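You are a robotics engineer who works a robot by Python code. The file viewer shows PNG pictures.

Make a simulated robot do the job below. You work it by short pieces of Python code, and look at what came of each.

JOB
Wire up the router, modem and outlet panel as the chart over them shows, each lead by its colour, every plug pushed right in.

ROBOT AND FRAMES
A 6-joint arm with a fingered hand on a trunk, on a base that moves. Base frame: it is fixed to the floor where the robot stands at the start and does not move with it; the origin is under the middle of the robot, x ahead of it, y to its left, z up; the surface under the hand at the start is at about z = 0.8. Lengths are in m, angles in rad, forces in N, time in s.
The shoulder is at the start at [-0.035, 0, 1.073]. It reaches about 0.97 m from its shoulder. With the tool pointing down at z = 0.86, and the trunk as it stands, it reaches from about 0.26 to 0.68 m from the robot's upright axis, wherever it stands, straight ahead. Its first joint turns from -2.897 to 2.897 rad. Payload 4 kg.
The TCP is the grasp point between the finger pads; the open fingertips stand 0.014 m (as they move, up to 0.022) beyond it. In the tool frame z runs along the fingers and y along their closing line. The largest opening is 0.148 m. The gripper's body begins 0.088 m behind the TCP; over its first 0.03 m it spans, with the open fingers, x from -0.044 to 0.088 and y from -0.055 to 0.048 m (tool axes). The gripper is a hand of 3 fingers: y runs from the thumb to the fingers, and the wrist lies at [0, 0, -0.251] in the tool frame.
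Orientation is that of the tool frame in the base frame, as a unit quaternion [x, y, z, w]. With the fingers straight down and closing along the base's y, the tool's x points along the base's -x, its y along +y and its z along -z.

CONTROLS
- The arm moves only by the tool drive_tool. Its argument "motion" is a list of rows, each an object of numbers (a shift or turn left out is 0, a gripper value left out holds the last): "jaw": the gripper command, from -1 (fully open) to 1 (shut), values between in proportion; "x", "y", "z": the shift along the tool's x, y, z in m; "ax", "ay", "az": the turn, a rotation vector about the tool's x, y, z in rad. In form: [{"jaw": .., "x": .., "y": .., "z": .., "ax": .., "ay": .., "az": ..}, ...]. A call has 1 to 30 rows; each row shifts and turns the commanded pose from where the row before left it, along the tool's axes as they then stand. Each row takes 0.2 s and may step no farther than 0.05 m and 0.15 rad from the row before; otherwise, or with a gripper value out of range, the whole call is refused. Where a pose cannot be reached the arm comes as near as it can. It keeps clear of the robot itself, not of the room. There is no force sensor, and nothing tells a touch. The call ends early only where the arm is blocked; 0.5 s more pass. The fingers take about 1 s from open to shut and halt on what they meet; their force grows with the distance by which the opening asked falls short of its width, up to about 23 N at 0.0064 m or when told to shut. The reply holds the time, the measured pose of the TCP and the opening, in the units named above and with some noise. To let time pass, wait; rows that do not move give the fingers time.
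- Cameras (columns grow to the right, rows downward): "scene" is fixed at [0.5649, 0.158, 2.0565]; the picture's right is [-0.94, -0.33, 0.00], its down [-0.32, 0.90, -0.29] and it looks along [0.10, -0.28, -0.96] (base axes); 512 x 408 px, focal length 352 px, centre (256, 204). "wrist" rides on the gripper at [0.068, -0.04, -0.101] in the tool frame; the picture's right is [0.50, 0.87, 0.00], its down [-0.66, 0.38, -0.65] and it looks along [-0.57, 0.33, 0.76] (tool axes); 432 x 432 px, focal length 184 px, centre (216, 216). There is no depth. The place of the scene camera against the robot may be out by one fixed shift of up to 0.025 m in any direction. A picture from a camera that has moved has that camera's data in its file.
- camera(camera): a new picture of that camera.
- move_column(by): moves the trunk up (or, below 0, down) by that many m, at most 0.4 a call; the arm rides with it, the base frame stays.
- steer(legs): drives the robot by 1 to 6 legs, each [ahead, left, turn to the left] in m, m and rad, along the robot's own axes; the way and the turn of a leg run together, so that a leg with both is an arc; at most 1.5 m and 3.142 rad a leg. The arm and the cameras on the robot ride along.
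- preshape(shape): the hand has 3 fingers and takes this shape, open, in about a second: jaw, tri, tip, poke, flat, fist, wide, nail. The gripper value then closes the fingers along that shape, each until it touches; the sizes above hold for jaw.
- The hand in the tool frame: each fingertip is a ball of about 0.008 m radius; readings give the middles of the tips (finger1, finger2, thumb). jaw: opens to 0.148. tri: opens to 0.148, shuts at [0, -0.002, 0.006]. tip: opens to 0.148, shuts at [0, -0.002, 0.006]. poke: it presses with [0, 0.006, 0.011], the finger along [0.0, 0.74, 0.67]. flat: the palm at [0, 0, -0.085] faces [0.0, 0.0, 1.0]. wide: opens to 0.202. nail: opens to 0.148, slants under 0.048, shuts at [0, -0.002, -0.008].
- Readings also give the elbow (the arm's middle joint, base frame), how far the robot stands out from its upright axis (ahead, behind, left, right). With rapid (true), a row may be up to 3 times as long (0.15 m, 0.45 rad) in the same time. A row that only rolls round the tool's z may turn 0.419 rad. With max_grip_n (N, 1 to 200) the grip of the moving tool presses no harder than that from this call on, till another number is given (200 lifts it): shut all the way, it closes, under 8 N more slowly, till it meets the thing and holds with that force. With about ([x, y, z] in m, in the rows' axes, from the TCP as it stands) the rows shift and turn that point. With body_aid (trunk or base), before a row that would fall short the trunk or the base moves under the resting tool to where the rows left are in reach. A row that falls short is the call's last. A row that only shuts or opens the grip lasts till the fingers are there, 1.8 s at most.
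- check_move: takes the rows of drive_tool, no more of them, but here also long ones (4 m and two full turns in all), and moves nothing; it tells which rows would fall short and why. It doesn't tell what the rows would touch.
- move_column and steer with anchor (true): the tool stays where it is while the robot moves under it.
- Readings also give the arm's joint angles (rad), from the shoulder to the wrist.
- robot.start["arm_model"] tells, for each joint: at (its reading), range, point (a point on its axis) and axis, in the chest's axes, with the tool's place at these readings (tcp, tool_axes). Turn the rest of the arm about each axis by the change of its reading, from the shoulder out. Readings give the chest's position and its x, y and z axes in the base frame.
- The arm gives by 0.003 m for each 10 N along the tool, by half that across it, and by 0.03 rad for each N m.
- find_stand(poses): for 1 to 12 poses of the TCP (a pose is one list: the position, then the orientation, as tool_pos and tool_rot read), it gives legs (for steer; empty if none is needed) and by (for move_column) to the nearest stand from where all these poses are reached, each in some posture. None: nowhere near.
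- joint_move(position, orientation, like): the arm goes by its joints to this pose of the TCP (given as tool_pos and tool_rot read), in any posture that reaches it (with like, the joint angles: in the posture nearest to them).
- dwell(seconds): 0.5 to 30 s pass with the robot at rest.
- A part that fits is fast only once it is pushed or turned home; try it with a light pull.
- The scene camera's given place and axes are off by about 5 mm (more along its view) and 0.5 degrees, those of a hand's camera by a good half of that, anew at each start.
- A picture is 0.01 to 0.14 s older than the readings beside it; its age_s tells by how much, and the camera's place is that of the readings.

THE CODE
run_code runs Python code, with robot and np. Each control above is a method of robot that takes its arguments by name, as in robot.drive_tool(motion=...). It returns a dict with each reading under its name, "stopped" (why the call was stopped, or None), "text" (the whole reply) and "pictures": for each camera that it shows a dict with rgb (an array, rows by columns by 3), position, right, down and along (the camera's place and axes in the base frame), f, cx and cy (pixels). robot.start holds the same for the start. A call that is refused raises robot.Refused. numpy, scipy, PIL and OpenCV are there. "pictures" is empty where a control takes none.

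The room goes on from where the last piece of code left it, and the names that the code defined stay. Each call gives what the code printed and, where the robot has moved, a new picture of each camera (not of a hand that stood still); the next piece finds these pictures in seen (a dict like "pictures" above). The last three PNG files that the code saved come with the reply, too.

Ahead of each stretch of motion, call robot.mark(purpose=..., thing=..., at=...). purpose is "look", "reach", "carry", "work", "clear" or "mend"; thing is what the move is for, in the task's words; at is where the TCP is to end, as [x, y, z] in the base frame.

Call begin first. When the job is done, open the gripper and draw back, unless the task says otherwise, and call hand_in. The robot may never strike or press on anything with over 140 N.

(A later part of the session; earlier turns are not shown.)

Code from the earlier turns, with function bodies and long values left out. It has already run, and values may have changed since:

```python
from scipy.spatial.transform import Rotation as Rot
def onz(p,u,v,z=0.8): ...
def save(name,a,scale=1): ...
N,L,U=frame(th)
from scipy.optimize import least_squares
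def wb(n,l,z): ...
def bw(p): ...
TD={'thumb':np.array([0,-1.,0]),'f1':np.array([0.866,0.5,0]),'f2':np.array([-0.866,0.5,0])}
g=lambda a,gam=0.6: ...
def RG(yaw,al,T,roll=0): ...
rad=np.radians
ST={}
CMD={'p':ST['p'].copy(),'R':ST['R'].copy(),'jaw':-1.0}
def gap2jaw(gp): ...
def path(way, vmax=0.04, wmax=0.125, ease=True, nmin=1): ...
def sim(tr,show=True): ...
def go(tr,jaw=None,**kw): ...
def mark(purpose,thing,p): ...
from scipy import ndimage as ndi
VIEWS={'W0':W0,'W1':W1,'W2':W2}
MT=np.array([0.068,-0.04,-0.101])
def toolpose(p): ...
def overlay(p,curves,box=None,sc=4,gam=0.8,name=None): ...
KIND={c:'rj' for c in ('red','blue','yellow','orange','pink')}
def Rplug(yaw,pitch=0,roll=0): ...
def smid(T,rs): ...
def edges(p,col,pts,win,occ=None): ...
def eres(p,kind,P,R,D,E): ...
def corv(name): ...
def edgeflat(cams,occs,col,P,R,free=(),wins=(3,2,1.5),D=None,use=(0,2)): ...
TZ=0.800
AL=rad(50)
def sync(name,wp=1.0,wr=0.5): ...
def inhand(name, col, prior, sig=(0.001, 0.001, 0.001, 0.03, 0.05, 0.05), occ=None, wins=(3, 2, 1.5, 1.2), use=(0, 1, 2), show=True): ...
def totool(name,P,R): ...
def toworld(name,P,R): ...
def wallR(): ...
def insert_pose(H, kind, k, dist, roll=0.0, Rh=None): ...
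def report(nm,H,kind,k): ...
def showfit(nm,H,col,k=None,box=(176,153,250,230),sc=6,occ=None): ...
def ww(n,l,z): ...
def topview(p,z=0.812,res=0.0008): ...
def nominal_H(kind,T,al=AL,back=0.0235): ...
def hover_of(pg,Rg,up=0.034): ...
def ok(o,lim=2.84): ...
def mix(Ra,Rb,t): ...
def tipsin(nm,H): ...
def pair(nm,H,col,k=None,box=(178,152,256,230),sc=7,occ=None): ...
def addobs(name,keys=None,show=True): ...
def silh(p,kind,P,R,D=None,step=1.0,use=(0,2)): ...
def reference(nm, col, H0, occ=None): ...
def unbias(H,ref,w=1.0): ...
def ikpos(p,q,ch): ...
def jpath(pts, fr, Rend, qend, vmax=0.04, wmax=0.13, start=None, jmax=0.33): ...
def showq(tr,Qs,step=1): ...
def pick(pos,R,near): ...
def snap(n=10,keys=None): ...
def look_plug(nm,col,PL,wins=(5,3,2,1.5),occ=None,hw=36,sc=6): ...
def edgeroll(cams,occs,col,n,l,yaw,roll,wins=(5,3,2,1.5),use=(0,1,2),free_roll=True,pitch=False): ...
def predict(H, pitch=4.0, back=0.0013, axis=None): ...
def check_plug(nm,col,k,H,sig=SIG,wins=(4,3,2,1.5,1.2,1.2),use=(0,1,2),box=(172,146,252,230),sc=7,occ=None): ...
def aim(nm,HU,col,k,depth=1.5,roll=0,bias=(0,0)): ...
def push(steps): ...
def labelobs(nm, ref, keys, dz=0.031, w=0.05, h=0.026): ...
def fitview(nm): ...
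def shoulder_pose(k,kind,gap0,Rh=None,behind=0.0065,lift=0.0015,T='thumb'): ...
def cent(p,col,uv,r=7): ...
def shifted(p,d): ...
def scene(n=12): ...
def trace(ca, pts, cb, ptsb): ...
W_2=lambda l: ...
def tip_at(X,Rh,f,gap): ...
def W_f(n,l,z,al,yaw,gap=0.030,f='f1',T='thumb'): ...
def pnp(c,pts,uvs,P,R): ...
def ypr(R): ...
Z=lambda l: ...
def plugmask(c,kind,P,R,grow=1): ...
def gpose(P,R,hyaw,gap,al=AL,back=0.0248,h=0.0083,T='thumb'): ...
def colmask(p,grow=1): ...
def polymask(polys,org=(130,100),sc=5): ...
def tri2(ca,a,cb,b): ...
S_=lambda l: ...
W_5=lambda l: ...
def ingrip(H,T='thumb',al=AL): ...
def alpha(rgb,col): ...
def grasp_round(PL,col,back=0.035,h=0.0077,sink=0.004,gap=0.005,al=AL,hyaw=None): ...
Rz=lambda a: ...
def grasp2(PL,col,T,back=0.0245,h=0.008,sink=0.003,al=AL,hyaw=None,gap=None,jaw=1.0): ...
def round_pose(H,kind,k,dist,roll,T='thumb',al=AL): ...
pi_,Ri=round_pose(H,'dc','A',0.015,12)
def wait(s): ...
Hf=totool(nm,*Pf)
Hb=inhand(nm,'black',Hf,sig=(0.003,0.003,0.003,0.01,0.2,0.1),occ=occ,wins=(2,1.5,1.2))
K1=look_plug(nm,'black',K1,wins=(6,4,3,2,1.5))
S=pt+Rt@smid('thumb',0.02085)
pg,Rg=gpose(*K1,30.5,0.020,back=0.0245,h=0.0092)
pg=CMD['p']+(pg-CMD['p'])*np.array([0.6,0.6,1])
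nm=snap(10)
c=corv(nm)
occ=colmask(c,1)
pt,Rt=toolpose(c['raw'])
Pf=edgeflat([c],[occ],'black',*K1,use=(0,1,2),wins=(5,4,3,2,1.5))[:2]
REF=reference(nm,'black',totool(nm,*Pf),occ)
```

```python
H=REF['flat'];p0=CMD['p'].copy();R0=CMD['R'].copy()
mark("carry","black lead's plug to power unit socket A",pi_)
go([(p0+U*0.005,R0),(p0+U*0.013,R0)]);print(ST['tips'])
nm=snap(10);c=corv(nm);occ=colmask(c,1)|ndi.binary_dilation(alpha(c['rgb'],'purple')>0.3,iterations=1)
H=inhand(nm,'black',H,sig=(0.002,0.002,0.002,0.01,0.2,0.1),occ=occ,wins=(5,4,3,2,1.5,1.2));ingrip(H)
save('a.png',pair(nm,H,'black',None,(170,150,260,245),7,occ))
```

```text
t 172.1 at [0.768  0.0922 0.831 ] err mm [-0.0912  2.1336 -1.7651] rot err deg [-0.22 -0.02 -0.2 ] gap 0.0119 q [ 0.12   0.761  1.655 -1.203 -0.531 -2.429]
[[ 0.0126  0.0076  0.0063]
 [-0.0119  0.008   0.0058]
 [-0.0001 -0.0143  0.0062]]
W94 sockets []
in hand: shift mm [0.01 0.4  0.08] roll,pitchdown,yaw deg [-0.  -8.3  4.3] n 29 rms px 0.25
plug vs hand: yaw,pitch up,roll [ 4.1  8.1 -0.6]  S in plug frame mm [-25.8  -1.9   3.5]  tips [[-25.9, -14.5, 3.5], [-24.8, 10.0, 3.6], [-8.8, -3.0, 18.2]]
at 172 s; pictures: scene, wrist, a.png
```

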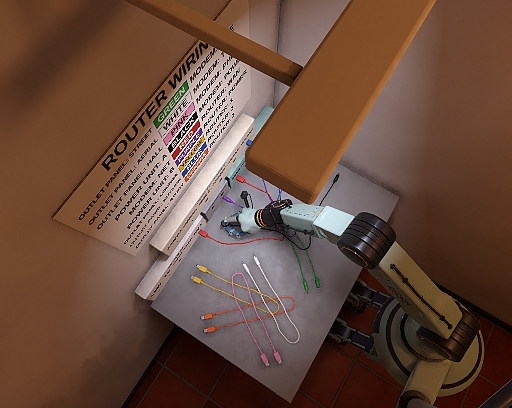

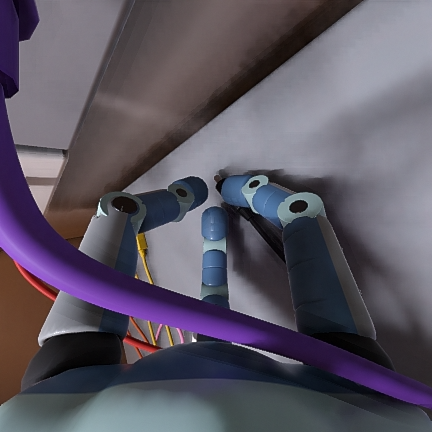

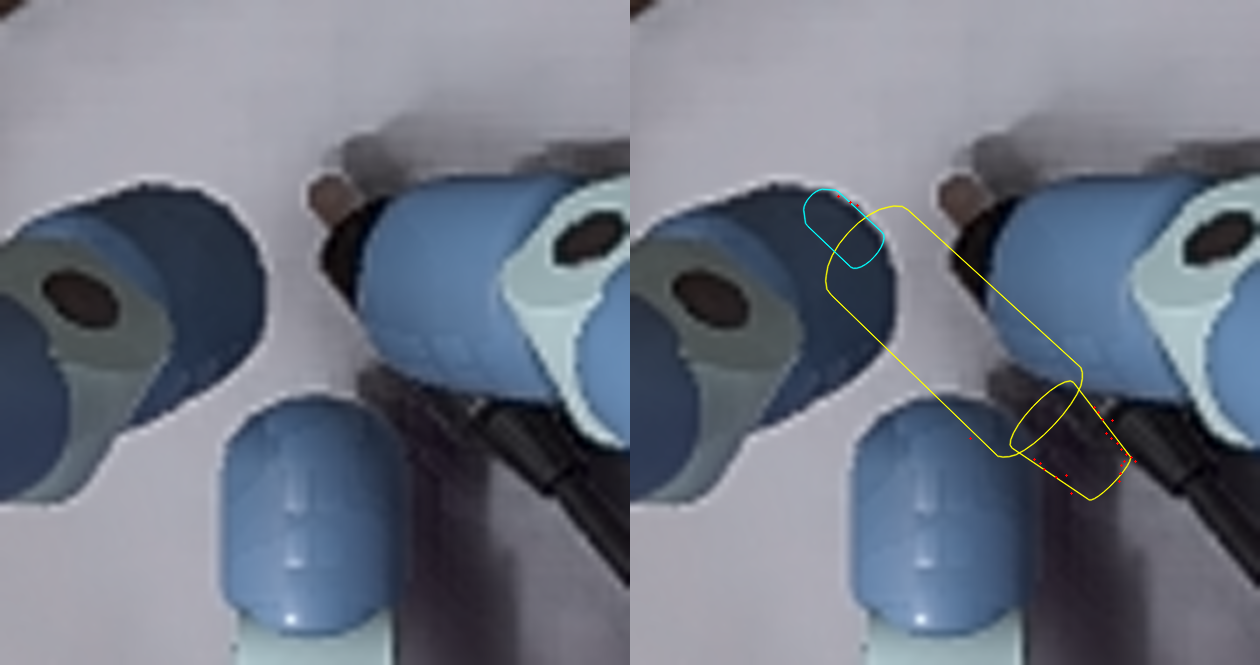

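```python
def ing(nmv,col,back,flat=None):
    c=corv(nmv);occ=colmask(c,1);tp=VIEWS[nmv]['tips']
    H0=nominal_H('dc','thumb',AL,back)
    H_=inhand(nmv,col,H0,sig=(0.004,0.003,0.004,0.01,0.15,0.1),occ=occ,wins=(7,5,4,3,2,1.5,1.2),show=False)
    P,R=toworld(nmv,*H_)
    print(nmv,'ypr',ypr(RG(0,AL,'thumb')@H_[1]),'tips',[((t-H_[0])@H_[1]*1000).round(1).tolist() for t in tp],'z of front, rear',round(P[2],4),round((P-R[:,0]*0.028)[2],4))
    return showfit(nmv,H_,col,None,(180,150,260,235),4,occ)
ims=[ing('W5','purple',0.024),ing('W6','purple',0.024),ing('W7','purple',0.024),ing('W22','purple',0.034),ing('W24','purple',0.036),ing('W84','black',0.023),ing('W87','black',0.021),ing('W93','black',0.024)]
save('a.png',np.vstack([np.hstack(ims[:4]),np.hstack(ims[4:])]))
for k in ('W4','W5','W21','W22'):
    pt,Rt=toolpose(corv(k)['raw']);print(k,bw(pt),bw(VIEWS[k]['cmd'][0]),np.degrees(np.arccos(-Rt[2,2])))
```

```text
W5 ypr [ 0.2  1.2 -0. ] tips [[-26.8, -13.6, 7.6], [-26.4, 9.1, 8.0], [-18.6, -2.6, 18.3]] z of front, rear 0.8034 0.803
W6 ypr [-0.2  6.2  0. ] tips [[-23.5, -13.1, 10.3], [-24.4, 7.5, 9.4], [-21.7, -1.6, 16.0]] z of front, rear 0.8477 0.8448
W7 ypr [-2.4 13.1  0.3] tips [[-22.1, -13.5, 11.3], [-23.9, 7.1, 10.7], [-20.1, -1.9, 16.8]] z of front, rear 0.9253 0.9193
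W22 ypr [ 1.5 -0.4  0. ] tips [[-35.1, -11.0, 3.9], [-36.4, 8.9, 4.0], [-28.2, -1.7, 13.9]] z of front, rear 0.805 0.8052
W24 ypr [ 2.4  3.2 -0.1] tips [[-35.7, -8.2, 7.9], [-36.4, 6.0, 7.2], [-32.7, -1.2, 13.2]] z of front, rear 0.8454 0.8439
W84 ypr [ 2.8 -1.3  0. ] tips [[-25.2, -14.3, 3.7], [-24.2, 13.1, 3.7], [-14.7, -1.9, 15.3]] z of front, rear 0.8046 0.8052
W87 ypr [ 2.  -0.1 -0. ] tips [[-21.0, -11.1, 7.7], [-19.5, 8.7, 7.3], [-16.8, -0.0, 13.4]] z of front, rear 0.8059 0.8059
W93 ypr [-1.2  1.3  0. ] tips [[-24.1, -12.6, 8.4], [-23.8, 8.3, 9.6], [-20.1, -1.9, 15.0]] z of front, rear 0.8075 0.8067
W4 [ 0.759  -0.0664  0.82  ] [ 0.7596 -0.0658  0.8199] 49.83891257385749
W5 [ 0.7596 -0.0672  0.8176] [ 0.7596 -0.0658  0.8176] 49.65778890186297
W21 [ 0.7176 -0.0577  0.82  ] [ 0.7173 -0.0581  0.8195] 49.79094757434939
W22 [ 0.717  -0.0566  0.8173] [ 0.716  -0.0572  0.8157] 49.87187966394899
at 172 s; pictures: a.png
```

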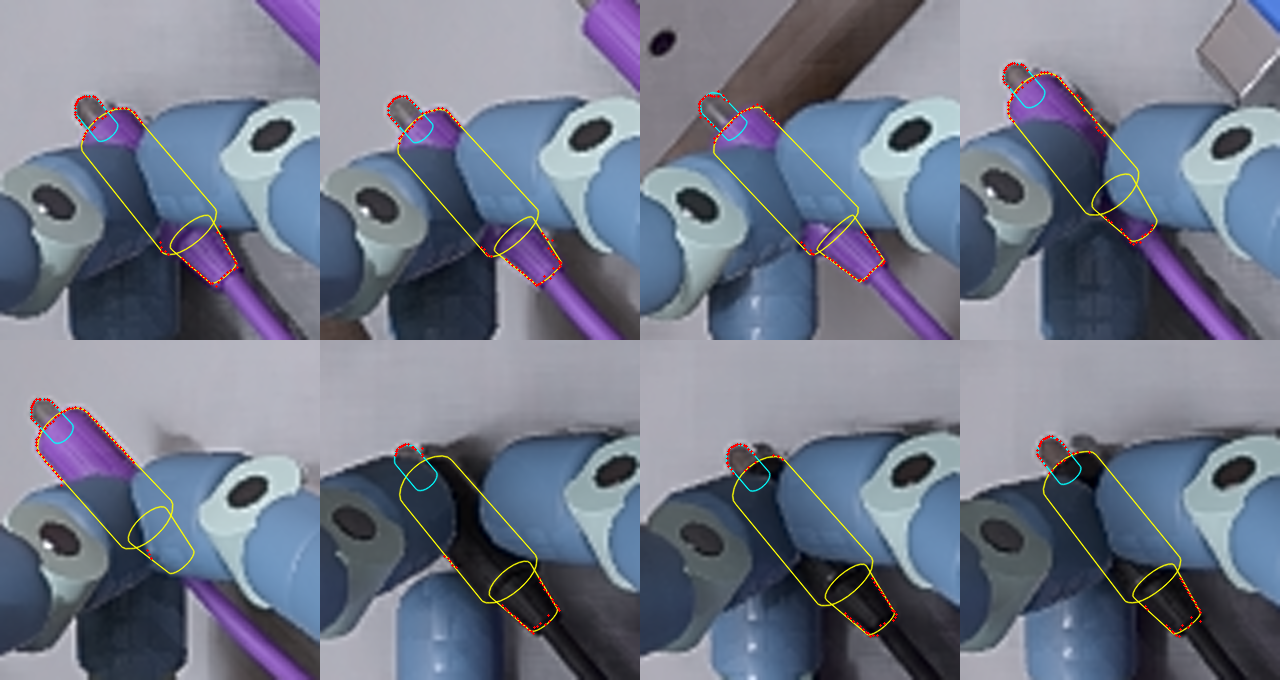

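```python
c=corv(nm);occ=colmask(c,1)
K1=edgeflat([c],[occ],'black',wb(0.789,0.103,0.8064),Rplug(rad(30)),use=(0,1,2),wins=(5,4,3,2,1.5))[:2]
sync(nm,1.0,0.5)
pg,Rg=gpose(*K1,30,0.025,back=0.0245,h=0.0098)
mark("mend","grip on the black lead's plug",pg)
go([(CMD['p'],Rg),(0.4*CMD['p']+0.6*pg,Rg),(pg,Rg)],jaw=gap2jaw(0.025));print(ST['tips'])
nm=snap(10);print(nm)
K1=look_plug(nm,'black',K1,wins=(6,4,3,2,1.5))
c=corv(nm);pt,Rt=toolpose(c['raw']);S=pt+Rt@smid('thumb',0.02035);print('S in plug frame',(S-K1[0])@K1[1]*1000,'height',S[2]-TZ)
```

```text
black front [0.7868 0.1    0.8064] yaw 30.2 table 0.8 {} rms px 0.23 [65]
sync mm [-0.6828  0.5236 -1.9171] deg [-0.21  0.01 -0.18]
t 173.1 at [0.7684 0.0904 0.8224] err mm [1.0127 1.7126 1.0773] rot err deg [-0.17  0.11 -0.1 ] gap 0.0251 q [ 0.122  0.78   1.651 -1.171 -0.534 -2.459]
[[ 0.0163  0.0105  0.0059]
 [-0.0185  0.01    0.0054]
 [-0.0001 -0.0216  0.006 ]]
W95 sockets []
W95
black front [0.7861 0.0998 0.8064] yaw 29.7 table 0.8 {} rms px 0.17 [64]
S in plug frame [-25.5296  -0.9409   4.6637] height 0.011013725447871714
at 173 s; pictures: scene, wrist, a.png
```

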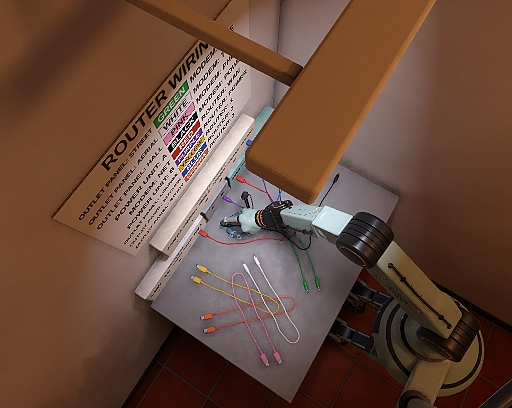

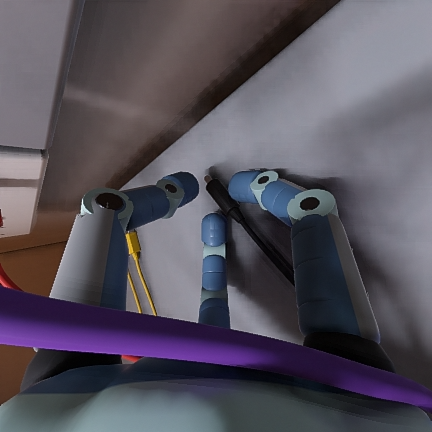

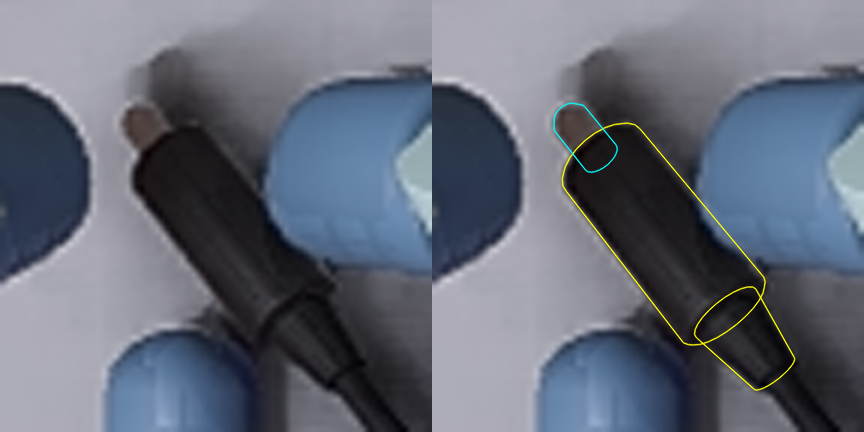

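```python
p0=CMD['p']+K1[1][:,0]*0.0007+K1[1][:,1]*0.0007
mark("reach","black lead's plug",p0-U*0.004)
go([(p0-U*0.0024,Rg),(p0-U*0.0024,Rg),(p0-U*0.0040,Rg),(p0-U*0.0040,Rg)],jaw=[None,None,1.0,1.0],max_grip_n=5);print(ST['tips'])
wait(0.8)
nm=snap(10);print(nm)
c=corv(nm);occ=colmask(c,1);pt,Rt=toolpose(c['raw']);print(bw(pt-CMD['p'])*1000)
Pf=edgeflat([c],[occ],'black',*K1,use=(0,1,2),wins=(5,4,3,2,1.5))[:2]
REF=reference(nm,'black',totool(nm,*Pf),occ);ingrip(REF['flat'])
save('a.png',pair(nm,REF['flat'],'black',None,(170,150,260,245),7,occ))
```

```text
t 174.4 at [0.7677 0.0911 0.8182] err mm [0.0849 1.4261 0.8773] rot err deg [-0.17  0.11 -0.1 ] gap 0.0072 q [ 0.119  0.785  1.651 -1.157 -0.534 -2.473]
[[ 0.0128  0.0075  0.0061]
 [-0.0136  0.0077  0.006 ]
 [ 0.     -0.0088  0.006 ]]
gap 0.0021 [[10.6, 4.7, 4.3], [-10.7, 4.4, 4.8], [0.4, -2.7, 5.1]] [0.7677 0.0903 0.8188]
W96 sockets []
W96
[-1.218  -0.6756  2.2673]
black front [0.7859 0.1013 0.8064] yaw 29.9 table 0.8 {} rms px 0.18 [53]
black front [0.7859 0.1013 0.8064] yaw 29.9 table 0.8 {} rms px 0.18 [54]
in hand: shift mm [ 0.16  0.1  -0.15] roll,pitchdown,yaw deg [-0.3  0.4  0.2] n 55 rms px 0.18
plug vs hand: yaw,pitch up,roll [0.  0.  0.1]  S in plug frame mm [-23.9  -1.    3.2]  tips [[-22.8, -11.6, 6.9], [-22.2, 9.7, 6.8], [-17.4, -1.4, 12.0]]
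at 175 s; pictures: scene, wrist, a.png
```

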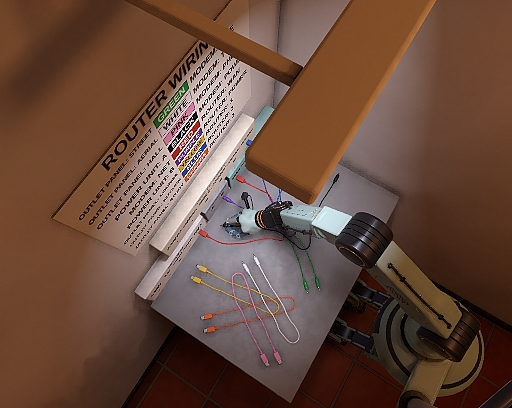

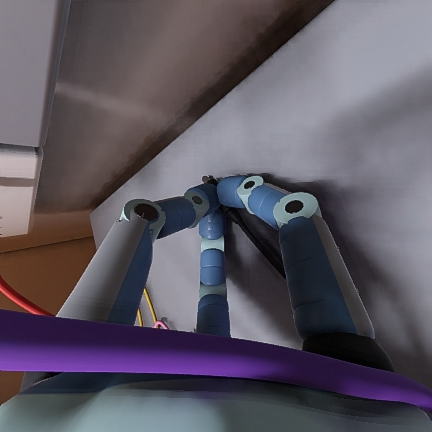

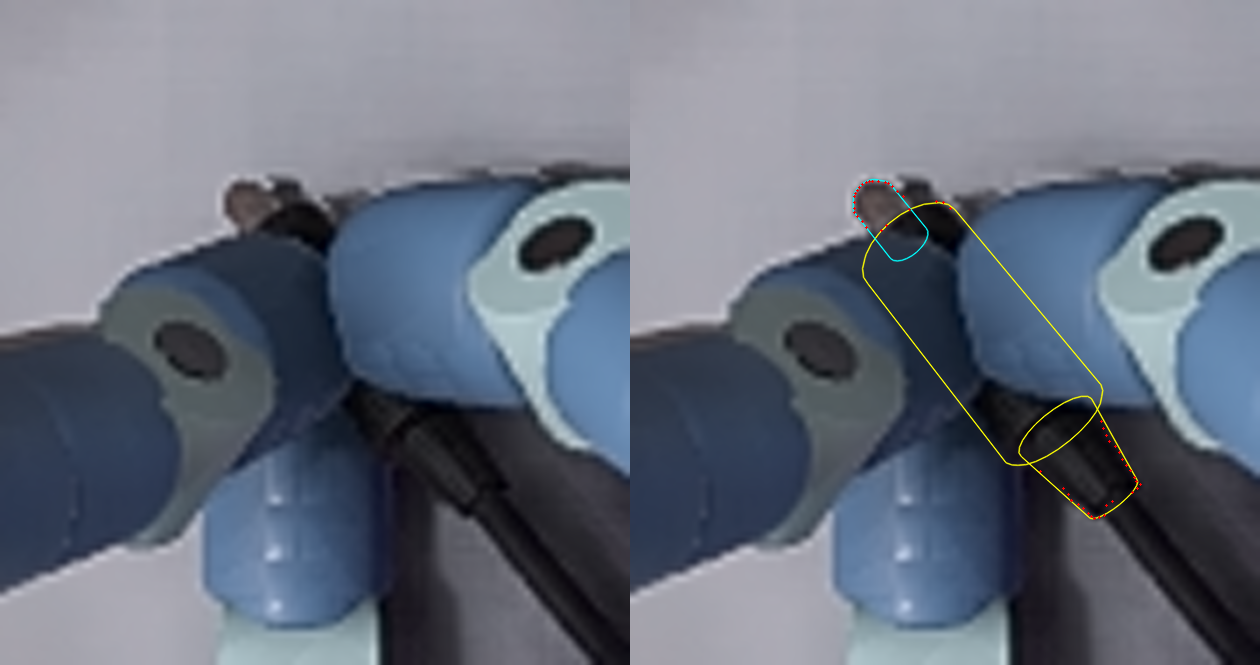

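```python
H=REF['flat'];p0=CMD['p'].copy();R0=CMD['R'].copy()
mark("carry","black lead's plug to power unit socket A",pi_)
go([(p0+U*0.004,R0),(p0+U*0.009,R0),(p0+U*0.015,R0)]);print(ST['tips'])
nm=snap(10);c=corv(nm);occ=colmask(c,1)|ndi.binary_dilation(alpha(c['rgb'],'purple')>0.3,iterations=1)
H=inhand(nm,'black',H,sig=(0.002,0.002,0.002,0.01,0.2,0.1),occ=occ,wins=(5,4,3,2,1.5,1.2));ingrip(H)
save('a.png',pair(nm,H,'black',None,(170,150,260,245),7,occ))
```

```text
t 176.2 at [0.7662 0.0897 0.8327] err mm [-1.4464  0.0495  0.3773] rot err deg [-0.17  0.11 -0.1 ] gap 0.0019 q [ 0.122  0.756  1.66  -1.192 -0.527 -2.435]
[[ 0.0106  0.0047  0.0043]
 [-0.0107  0.0044  0.0048]
 [ 0.0004 -0.0027  0.0051]]
W97 sockets []
in hand: shift mm [-0.25 -0.29 -1.68] roll,pitchdown,yaw deg [-0.  -1.8  0.6] n 56 rms px 0.12
plug vs hand: yaw,pitch up,roll [0.6 1.8 0.1]  S in plug frame mm [-23.5  -0.7   5. ]  tips [[-22.4, -11.3, 8.6], [-21.6, 10.0, 8.5], [-16.7, -1.1, 13.6]]
at 176 s; pictures: scene, wrist, a.png
```

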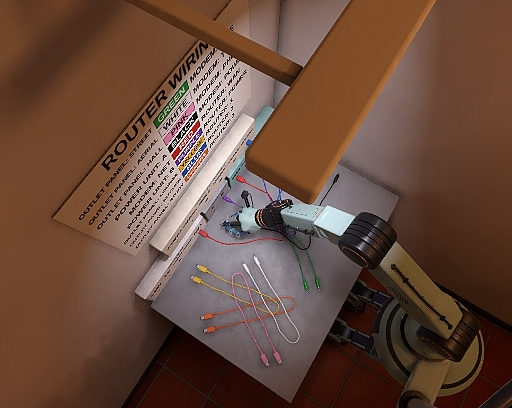

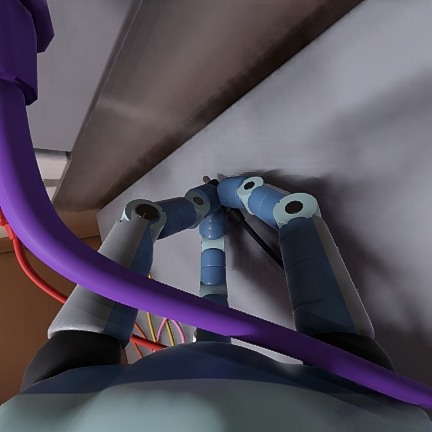

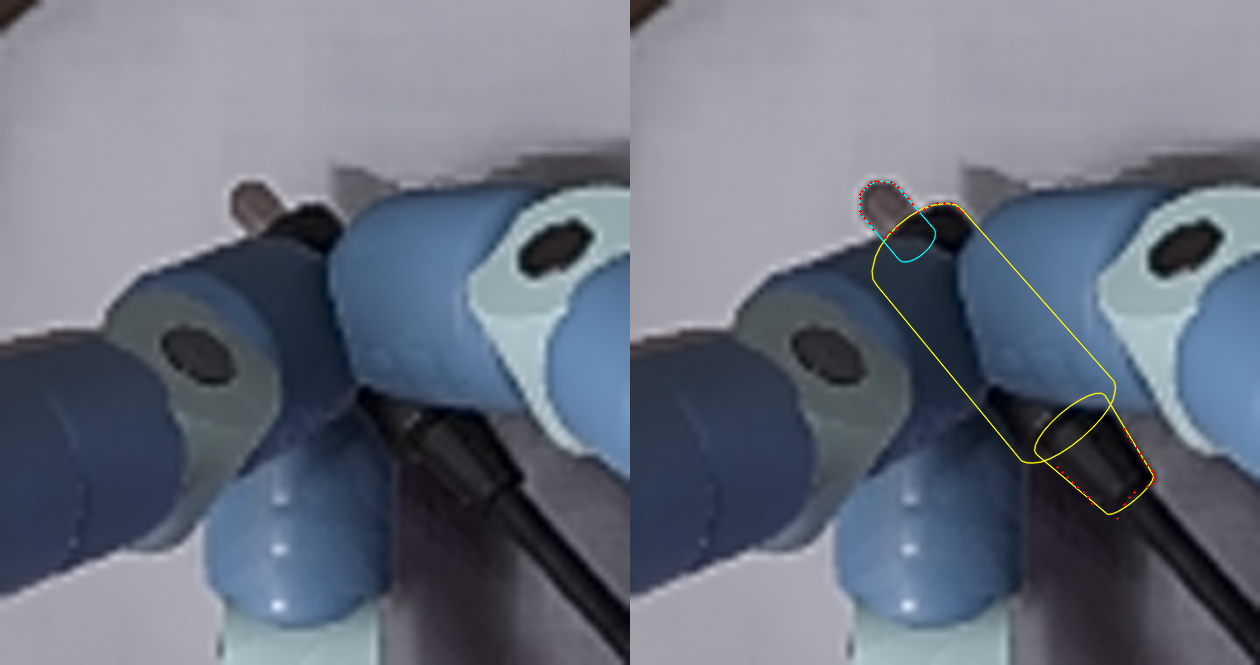

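```python
pi_,Ri=round_pose(H,'dc','A',0.014,12);print(bw(pi_))
R0=CMD['R'];p0=CMD['p']
R1=RG(rad(14),AL,'thumb')
way=[(wb(0.759,0.099,0.848),mix(R0,R1,0.75)),(wb(0.755,0.102,0.885),RG(rad(10),AL,'thumb',rad(2))),(pi_+ww(-8,6,-8),mix(R1,Ri,0.8)),(pi_,Ri)]
tr=path(way,vmax=0.02,wmax=0.08);o=sim(tr)
if ok(o):
    go(tr);print(ST['tips'])
    nm=snap(12);print(nm)
    H,HU=check_plug(nm,'black','A',H,sig=(0.002,0.002,0.002,0.01,0.15,0.1),wins=(5,4,3,2,1.5,1.2));ingrip(HU)
```

```text
[0.77   0.0874 0.9394]
[[ 0.11  0.75  1.68 -1.1  -0.51 -2.48  0.    0.77  0.09  0.83  0.6   0.    0.99]
 [ 0.08  0.72  1.73 -0.94 -0.47 -2.58  0.    0.76  0.1   0.84  0.59  0.02  1.  ]
 [ 0.05  0.69  1.77 -0.77 -0.44 -2.67  0.    0.76  0.1   0.84  0.58  0.03  1.01]
 [ 0.03  0.66  1.8  -0.63 -0.4  -2.73  0.    0.76  0.1   0.86  0.57  0.05  1.02]
 [ 0.    0.61  1.82 -0.51 -0.36 -2.77  0.    0.76  0.1   0.88  0.57  0.06  1.04]
 [-0.01  0.57  1.83 -0.48 -0.32 -2.72  0.    0.76  0.1   0.9   0.57  0.06  1.06]
 [-0.    0.53  1.82 -0.57 -0.28 -2.57  0.    0.76  0.1   0.91  0.57  0.06  1.08]
 [ 0.01  0.51  1.8  -0.68 -0.24 -2.39  0.    0.76  0.09  0.93  0.57  0.06  1.09]
 [ 0.01  0.5   1.78 -0.75 -0.22 -2.27  0.    0.77  0.09  0.94  0.58  0.05  1.1 ]
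 [ 0.01  0.5   1.77 -0.79 -0.21 -2.21  0.    0.77  0.09  0.94  0.58  0.05  1.1 ]]
t 178.6 at [0.7703 0.0883 0.9398] err mm [0.3771 0.8877 0.3617] rot err deg [ 0.04  0.04 -0.27] gap 0.0019 q [ 0.014  0.499  1.765 -0.808 -0.202 -2.187]
[[ 0.0106  0.0047  0.0043]
 [-0.0101  0.0054  0.0049]
 [ 0.0004 -0.0027  0.0051]]
W98 sockets ['STREET', 'MPOWER', 'A']
W98
in hand: shift mm [ 0.35 -0.34 -1.44] roll,pitchdown,yaw deg [  0.  -15.6   2.6] n 75 rms px 0.21
W98 tip-socket mm (in,left,up) [-15.21  -1.4    7.36] yaw,pitch up,roll deg [-1.2 16.2 12.3]
plug vs hand: yaw,pitch up,roll [ 3.  17.9  0.1]  S in plug frame mm [-21.8  -0.    7.1]  tips [[-20.1, -10.7, 10.4], [-19.3, 10.0, 9.2], [-12.9, -0.8, 13.5]]
at 179 s; pictures: scene, wrist, a.png
```

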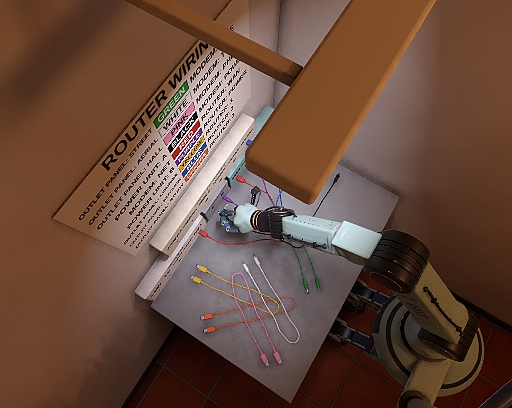

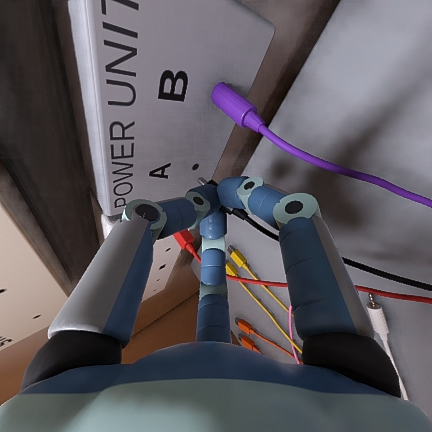

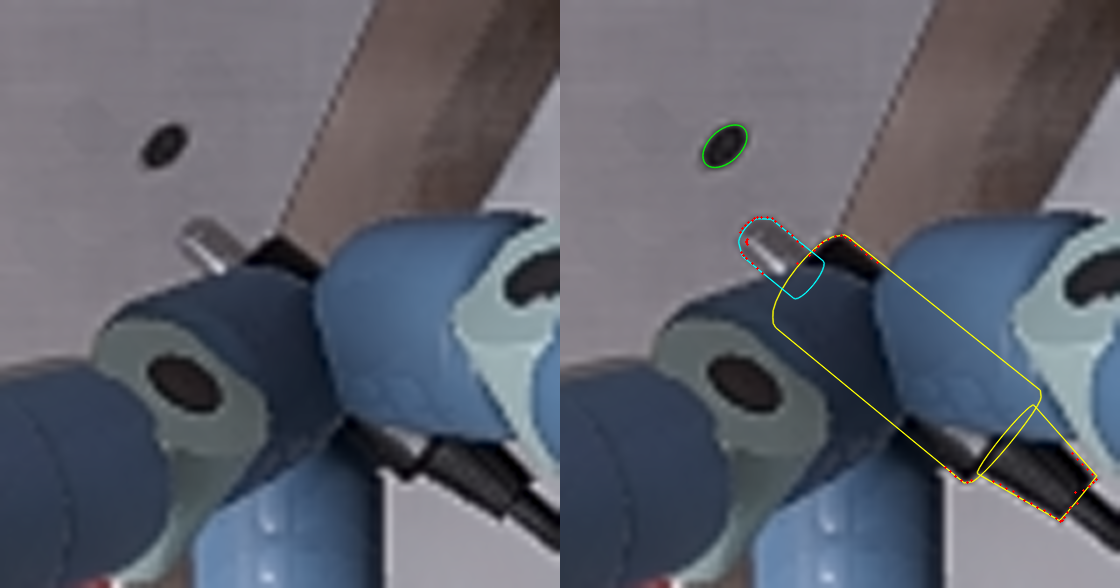

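```python
def inhand_c(name,col,prior,dist=(0.0133,0.0005),lat=(-0.0008,0.0006),sig=(0.003,0.003,0.003,0.01,0.2,0.1),occ=None,wins=(3,2,1.5,1.2),use=(0,1,2)):
    # as inhand, with the two side tips held to touch the round body
    c=corv(name);pt,Rt=toolpose(c['raw']);kind=KIND[col];occ=colmask(c,1) if occ is None else occ;tp=VIEWS[name]['tips'][:2]
    piv=np.array([-0.020,0,0]);P0,R0=prior;sig=np.array(sig);x=np.zeros(6)
    def un(x):
        R=R0@Rot.from_rotvec(x[3:]).as_matrix();return P0+R0@(piv+x[:3])-R@piv,R
    for win in wins:
        P,R=un(x);E=edges(c,col,silh(c,kind,pt+Rt@P,Rt@R,use=use),win,occ)
        def f(x):
            P,R=un(x);t=(tp-P)@R;d=np.hypot(t[:,1],t[:,2])
            return np.r_[eres(c,kind,pt+Rt@P,Rt@R,None,E)*0.6,x/sig,(d.mean()-dist[0])/dist[1],(t[:,1].mean()-lat[0])/lat[1]]
        s=least_squares(f,x,x_scale=sig);x=s.x
    print('rms px',(0.5*np.sqrt(np.mean(s.fun[:-8]**2))).round(2),'contact res',s.fun[-2:].round(1),len(E))
    return un(x)
H2=inhand_c(nm,'black',H);ingrip(H2);report(nm,H2,'dc','A')
H3=inhand_c(nm,'black',H,dist=(0.0128,0.0002));ingrip(H3);report(nm,H3,'dc','A')
save('a.png',np.hstack([showfit(nm,H2,'black','A',(172,146,262,230),7),showfit(nm,H3,'black','A',(172,146,262,230),7)]))
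```

```text
rms px 0.21 contact res [1.5 0.8] 77
plug vs hand: yaw,pitch up,roll [ 3.4 17.1 -0.4]  S in plug frame mm [-22.    0.    6.8]  tips [[-20.4, -10.7, 10.1], [-19.5, 10.0, 9.0], [-13.2, -0.8, 13.3]]
W98 tip-socket mm (in,left,up) [-15.09  -1.28   7.3 ] yaw,pitch up,roll deg [-0.7 15.5 11.9]
rms px 0.24 contact res [1.1 2.2] 68
plug vs hand: yaw,pitch up,roll [ 7.6  9.2 -1.5]  S in plug frame mm [-22.6   1.    5. ]  tips [[-22.2, -9.7, 8.4], [-19.7, 10.8, 7.6], [-14.8, -0.4, 12.6]]
W98 tip-socket mm (in,left,up) [-14.87   0.47   5.23] yaw,pitch up,roll deg [ 5.2  8.7 10.9]
at 179 s; pictures: a.png
```

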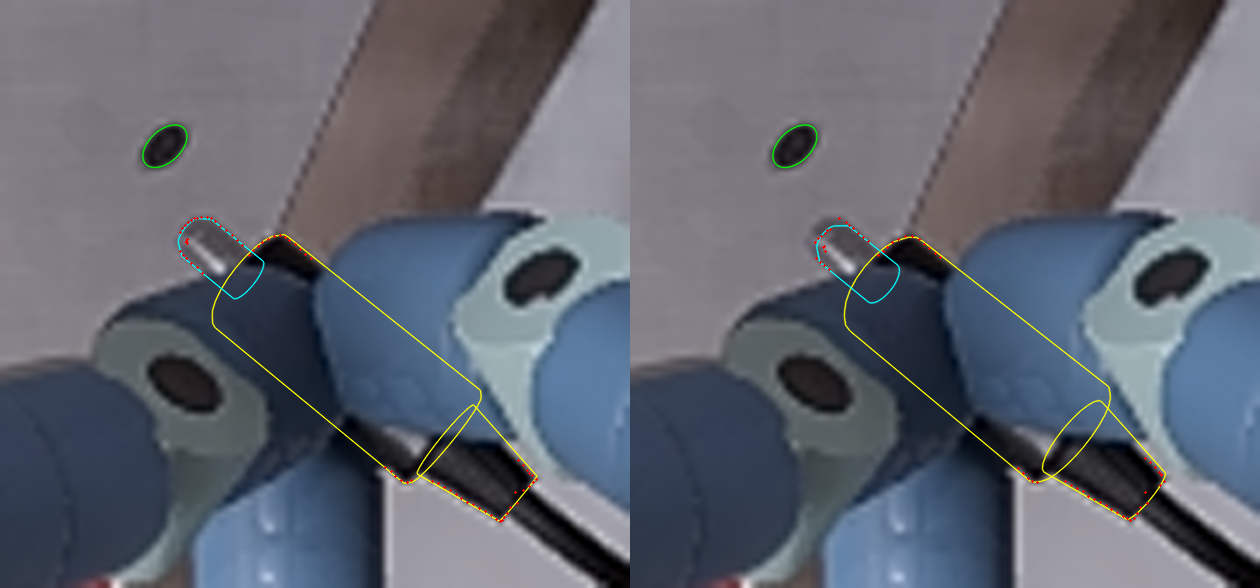

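```python
H=H2;sync(nm,1.0,0.5)
Rh=Rot.from_rotvec(wallR()[:,1]*rad(2.5)).as_matrix()@CMD['R']
pi_,_=insert_pose(H,'dc','A',0.0,Rh=Rh)
tr=[(pi_+ww(-9,0,1.0),mix(CMD['R'],Rh,0.6)),(pi_+ww(-4,0,-0.7),Rh),(pi_+ww(-1,0,-0.2),Rh),(pi_+ww(1.5,0,0),Rh)]
if ok(sim(tr)):
    mark("work","black lead's plug into socket A",pi_+ww(8.7,0,6))
    go(tr);print(ST['tips'])
    prev=nm;nm=snap(12);report(nm,H,'dc','A')
    c=corv(nm);pt,Rt=toolpose(c['raw']);print(bw(pt-CMD['p'])*1000)
    save('a.png',pair(nm,H,'black','A',(180,160,255,225),9))
```

```text
sync mm [-0.2169 -0.6998  0.7577] deg [ 0.11  0.03 -0.17]
[[ 0.01  0.52  1.72 -0.98 -0.17 -2.01  0.    0.78  0.09  0.94  0.59  0.05  1.1 ]
 [ 0.01  0.54  1.69 -1.18 -0.16 -1.82  0.    0.78  0.09  0.93  0.6   0.05  1.11]
 [ 0.01  0.54  1.68 -1.22 -0.15 -1.77  0.    0.78  0.09  0.93  0.6   0.05  1.11]
 [ 0.01  0.55  1.67 -1.25 -0.15 -1.74  0.    0.79  0.09  0.93  0.61  0.05  1.11]]
t 179.9 at [0.788  0.0899 0.935 ] err mm [1.3332 1.7313 0.7891] rot err deg [-0.05  0.   -0.01] gap 0.0016 q [ 0.009  0.545  1.665 -1.265 -0.15  -1.723]
[[ 0.0088  0.0049  0.005 ]
 [-0.0097  0.0055  0.0045]
 [ 0.0004 -0.0027  0.0051]]
W99 sockets ['STREET', 'A']
W99 tip-socket mm (in,left,up) [1.63 0.14 0.82] yaw,pitch up,roll deg [-0.7 13.1 11.8]
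[0.1173 0.1448 0.7947]
at 180 s; pictures: scene, wrist, a.png
```

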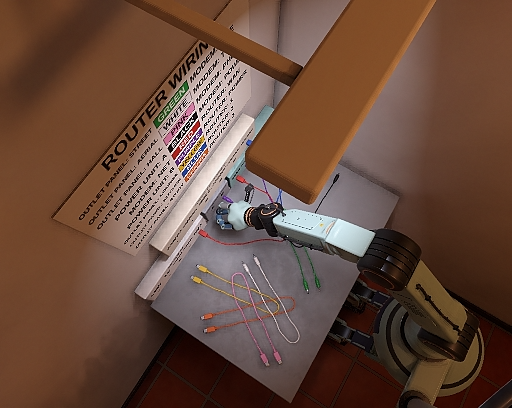

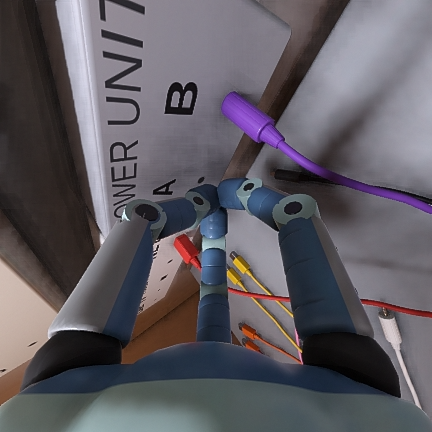

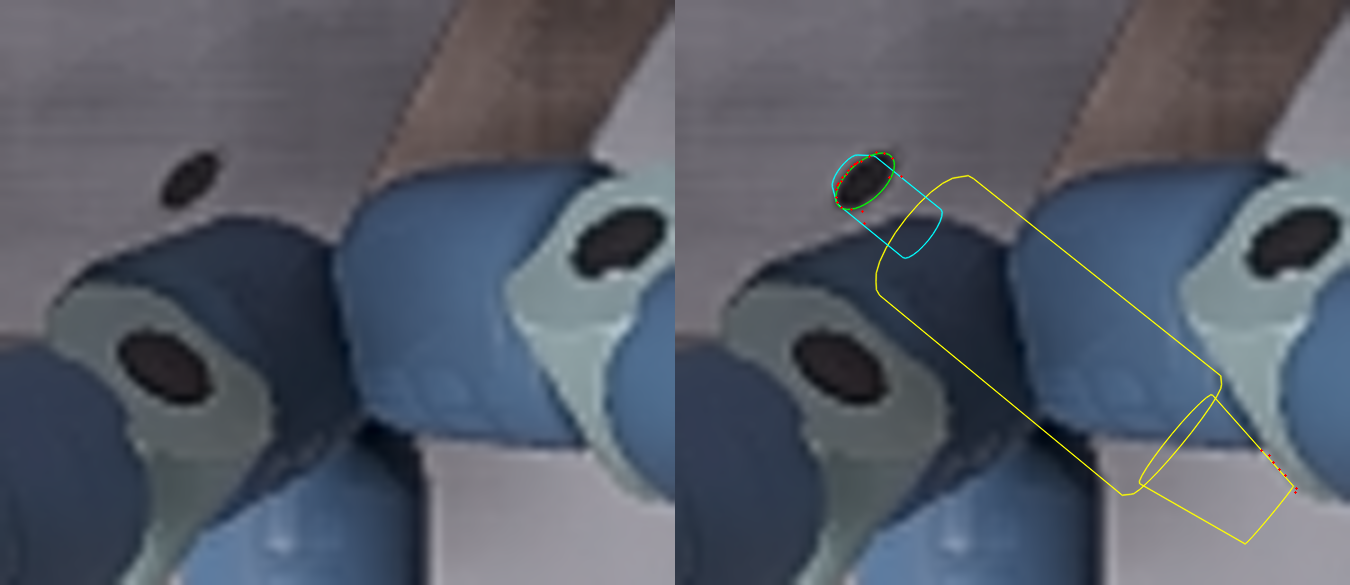

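```python
c=corv(nm);X=bw(onz(c,279,175,0.8064));print(X)
occ=colmask(c,1)|ndi.binary_dilation(alpha(c['rgb'],'purple')>0.3,iterations=1)
K1=look_plug(nm,'black',(wb(X[0],X[1],0.8064),Rplug(rad(25))),occ=occ,wins=(5,4,3,2,1.5))
for uv in ((320,181),(360,186),(390,193),(428,200)): print(bw(onz(c,*uv,0.8025)))
for uv in ((235,293),(285,299),(365,302),(400,308),(430,315)): print('red if on table',bw(onz(c,*uv,0.8025)))
sc=scene(12);save('b.png',g(topview(sc,0.806),0.8),1)
save('c.png',overlay(c,[],(216,130,432,400),4,gam=0.7))
```

```text
[0.8025 0.1033 0.8064]
black front [0.8091 0.1058 0.8064] yaw 26.7 table 0.8 {} rms px 0.12 [14]
[0.7641 0.0801 0.8025]
[0.7352 0.0608 0.8025]
[0.7155 0.051  0.8025]
[0.6957 0.0396 0.8025]
red if on table [0.7256 0.3507 0.8025]
red if on table [0.6758 0.245  0.8025]
red if on table [0.6387 0.1468 0.8025]
red if on table [0.6243 0.1233 0.8025]
red if on table [0.6127 0.108  0.8025]
at 180 s; pictures: a.png, b.png, c.png
```

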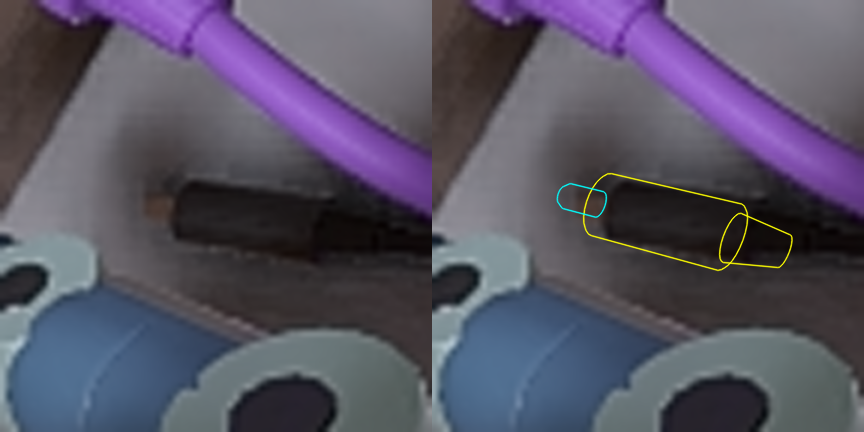

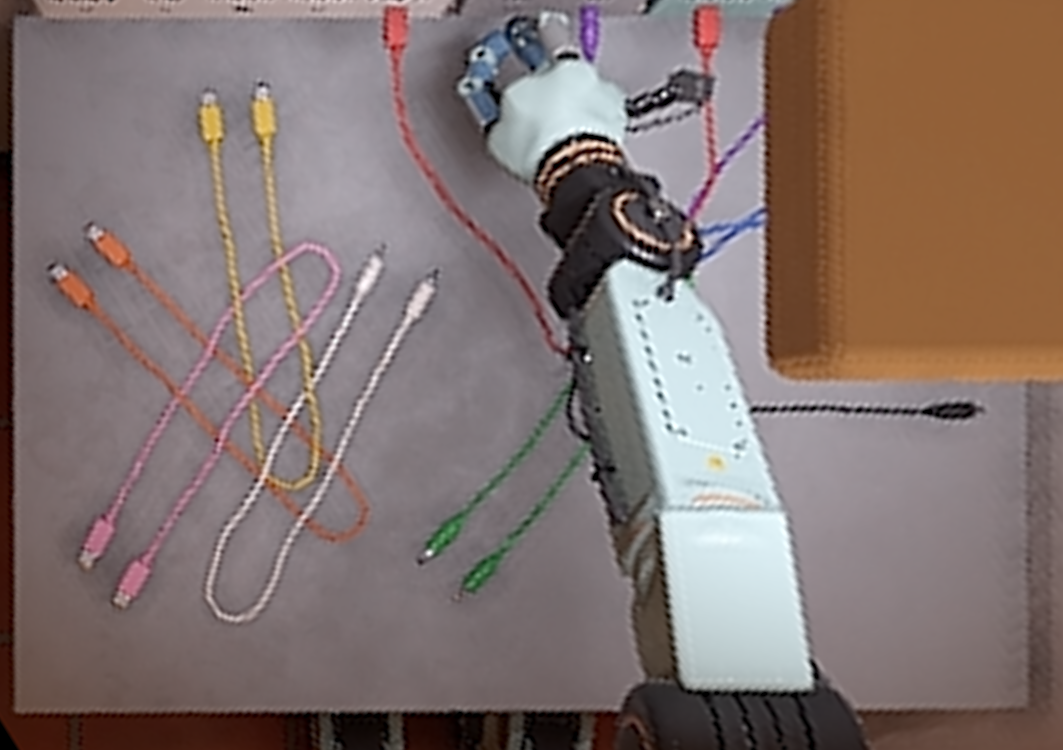

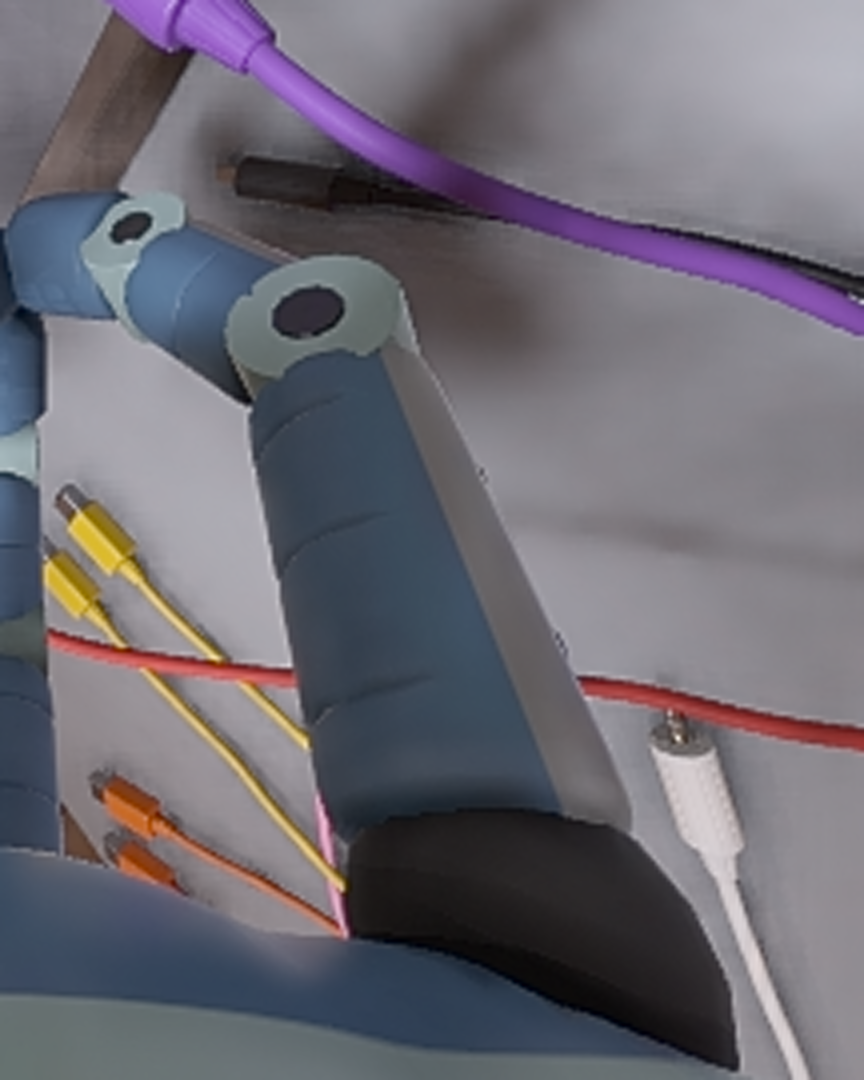

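```python
a=onz(c,276.5,173.6,0.8064);b=onz(c,299.3,177.0,0.8064);d=(a-b);print(bw(a),bw(b),np.linalg.norm(d),np.degrees(np.arctan2(d@L,d@N)))
K1=(0.5*(a+b)+d/np.linalg.norm(d)*0.014,Rplug(np.arctan2(d@L,d@N)))
sync(nm,1.0,0.5)
pg,Rg=gpose(*K1,21,0.030,back=0.025,h=0.012);print(bw(pg))
R1=RG(rad(12),AL,'thumb')
tr=path([(wb(0.768,0.100,0.915),mix(CMD['R'],R1,0.6)),(wb(0.764,0.104,0.868),RG(rad(15),AL,'thumb')),(pg+U*0.014-N*0.006+L*0.002,Rg),(pg,Rg)],vmax=0.03)
o=sim(tr)
for p,R in tr: print('cam',bw(p+R@MT).round(3),'knuckle',bw(p+R@(TD['thumb']*0.052+[0,0,-0.033])).round(3))
```

```text
[0.8061 0.1041 0.8064] [0.7826 0.0894 0.8064] 0.02768550966518958 32.03472137528706
sync mm [0.1173 0.1448 0.7947] deg [-0.03 -0.03 -0.01]
[0.7877 0.092  0.8245]
[[ 0.    0.54  1.71 -1.   -0.17 -2.04  0.    0.78  0.09  0.93  0.6   0.06  1.1 ]
 [-0.    0.54  1.76 -0.69 -0.22 -2.46  0.    0.77  0.1   0.92  0.58  0.06  1.08]
 [ 0.    0.58  1.78 -0.62 -0.29 -2.62  0.    0.77  0.1   0.9   0.58  0.06  1.06]
 [ 0.01  0.64  1.78 -0.61 -0.37 -2.74  0.    0.76  0.1   0.87  0.58  0.05  1.03]
 [ 0.05  0.71  1.71 -0.83 -0.41 -2.6   0.    0.78  0.1   0.85  0.59  0.03  1.01]
 [ 0.07  0.76  1.65 -0.91 -0.42 -2.55  0.    0.78  0.09  0.83  0.61  0.02  0.99]
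 [ 0.07  0.78  1.63 -0.91 -0.43 -2.56  0.    0.79  0.09  0.82  0.61  0.02  0.99]]
cam [0.736 0.008 1.016] knuckle [0.791 0.083 0.99 ]
cam [0.729 0.017 1.008] knuckle [0.779 0.094 0.978]
cam [0.729 0.022 0.989] knuckle [0.775 0.101 0.957]
cam [0.732 0.025 0.964] knuckle [0.772 0.106 0.929]
cam [0.75  0.016 0.943] knuckle [0.784 0.1   0.908]
cam [0.761 0.011 0.927] knuckle [0.792 0.096 0.893]
cam [0.764 0.01  0.92 ] knuckle [0.795 0.095 0.886]
at 180 s; pictures: none, as the robot has not moved
```

```python
import inspect
sc=scene(8)
save('a.png',topview(sc,0.806))
r=robot.camera(camera='wrist');save('b.png',r['pictures']['wrist']['rgb'])
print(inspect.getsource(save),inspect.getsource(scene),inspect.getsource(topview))
print(K1, [bw(t[0]) for t in tr])
```

```text
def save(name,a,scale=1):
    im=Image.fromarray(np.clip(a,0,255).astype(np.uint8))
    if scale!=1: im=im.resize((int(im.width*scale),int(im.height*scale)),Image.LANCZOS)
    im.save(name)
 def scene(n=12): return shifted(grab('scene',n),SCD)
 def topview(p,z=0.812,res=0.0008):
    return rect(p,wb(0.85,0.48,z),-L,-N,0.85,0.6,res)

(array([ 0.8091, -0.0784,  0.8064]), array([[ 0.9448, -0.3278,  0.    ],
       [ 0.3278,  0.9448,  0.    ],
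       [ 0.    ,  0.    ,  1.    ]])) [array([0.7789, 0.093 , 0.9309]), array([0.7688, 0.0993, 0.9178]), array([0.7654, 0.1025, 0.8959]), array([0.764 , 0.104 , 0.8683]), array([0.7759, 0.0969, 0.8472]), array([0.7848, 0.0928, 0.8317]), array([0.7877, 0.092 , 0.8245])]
at 180 s; pictures: a.png, b.png
```

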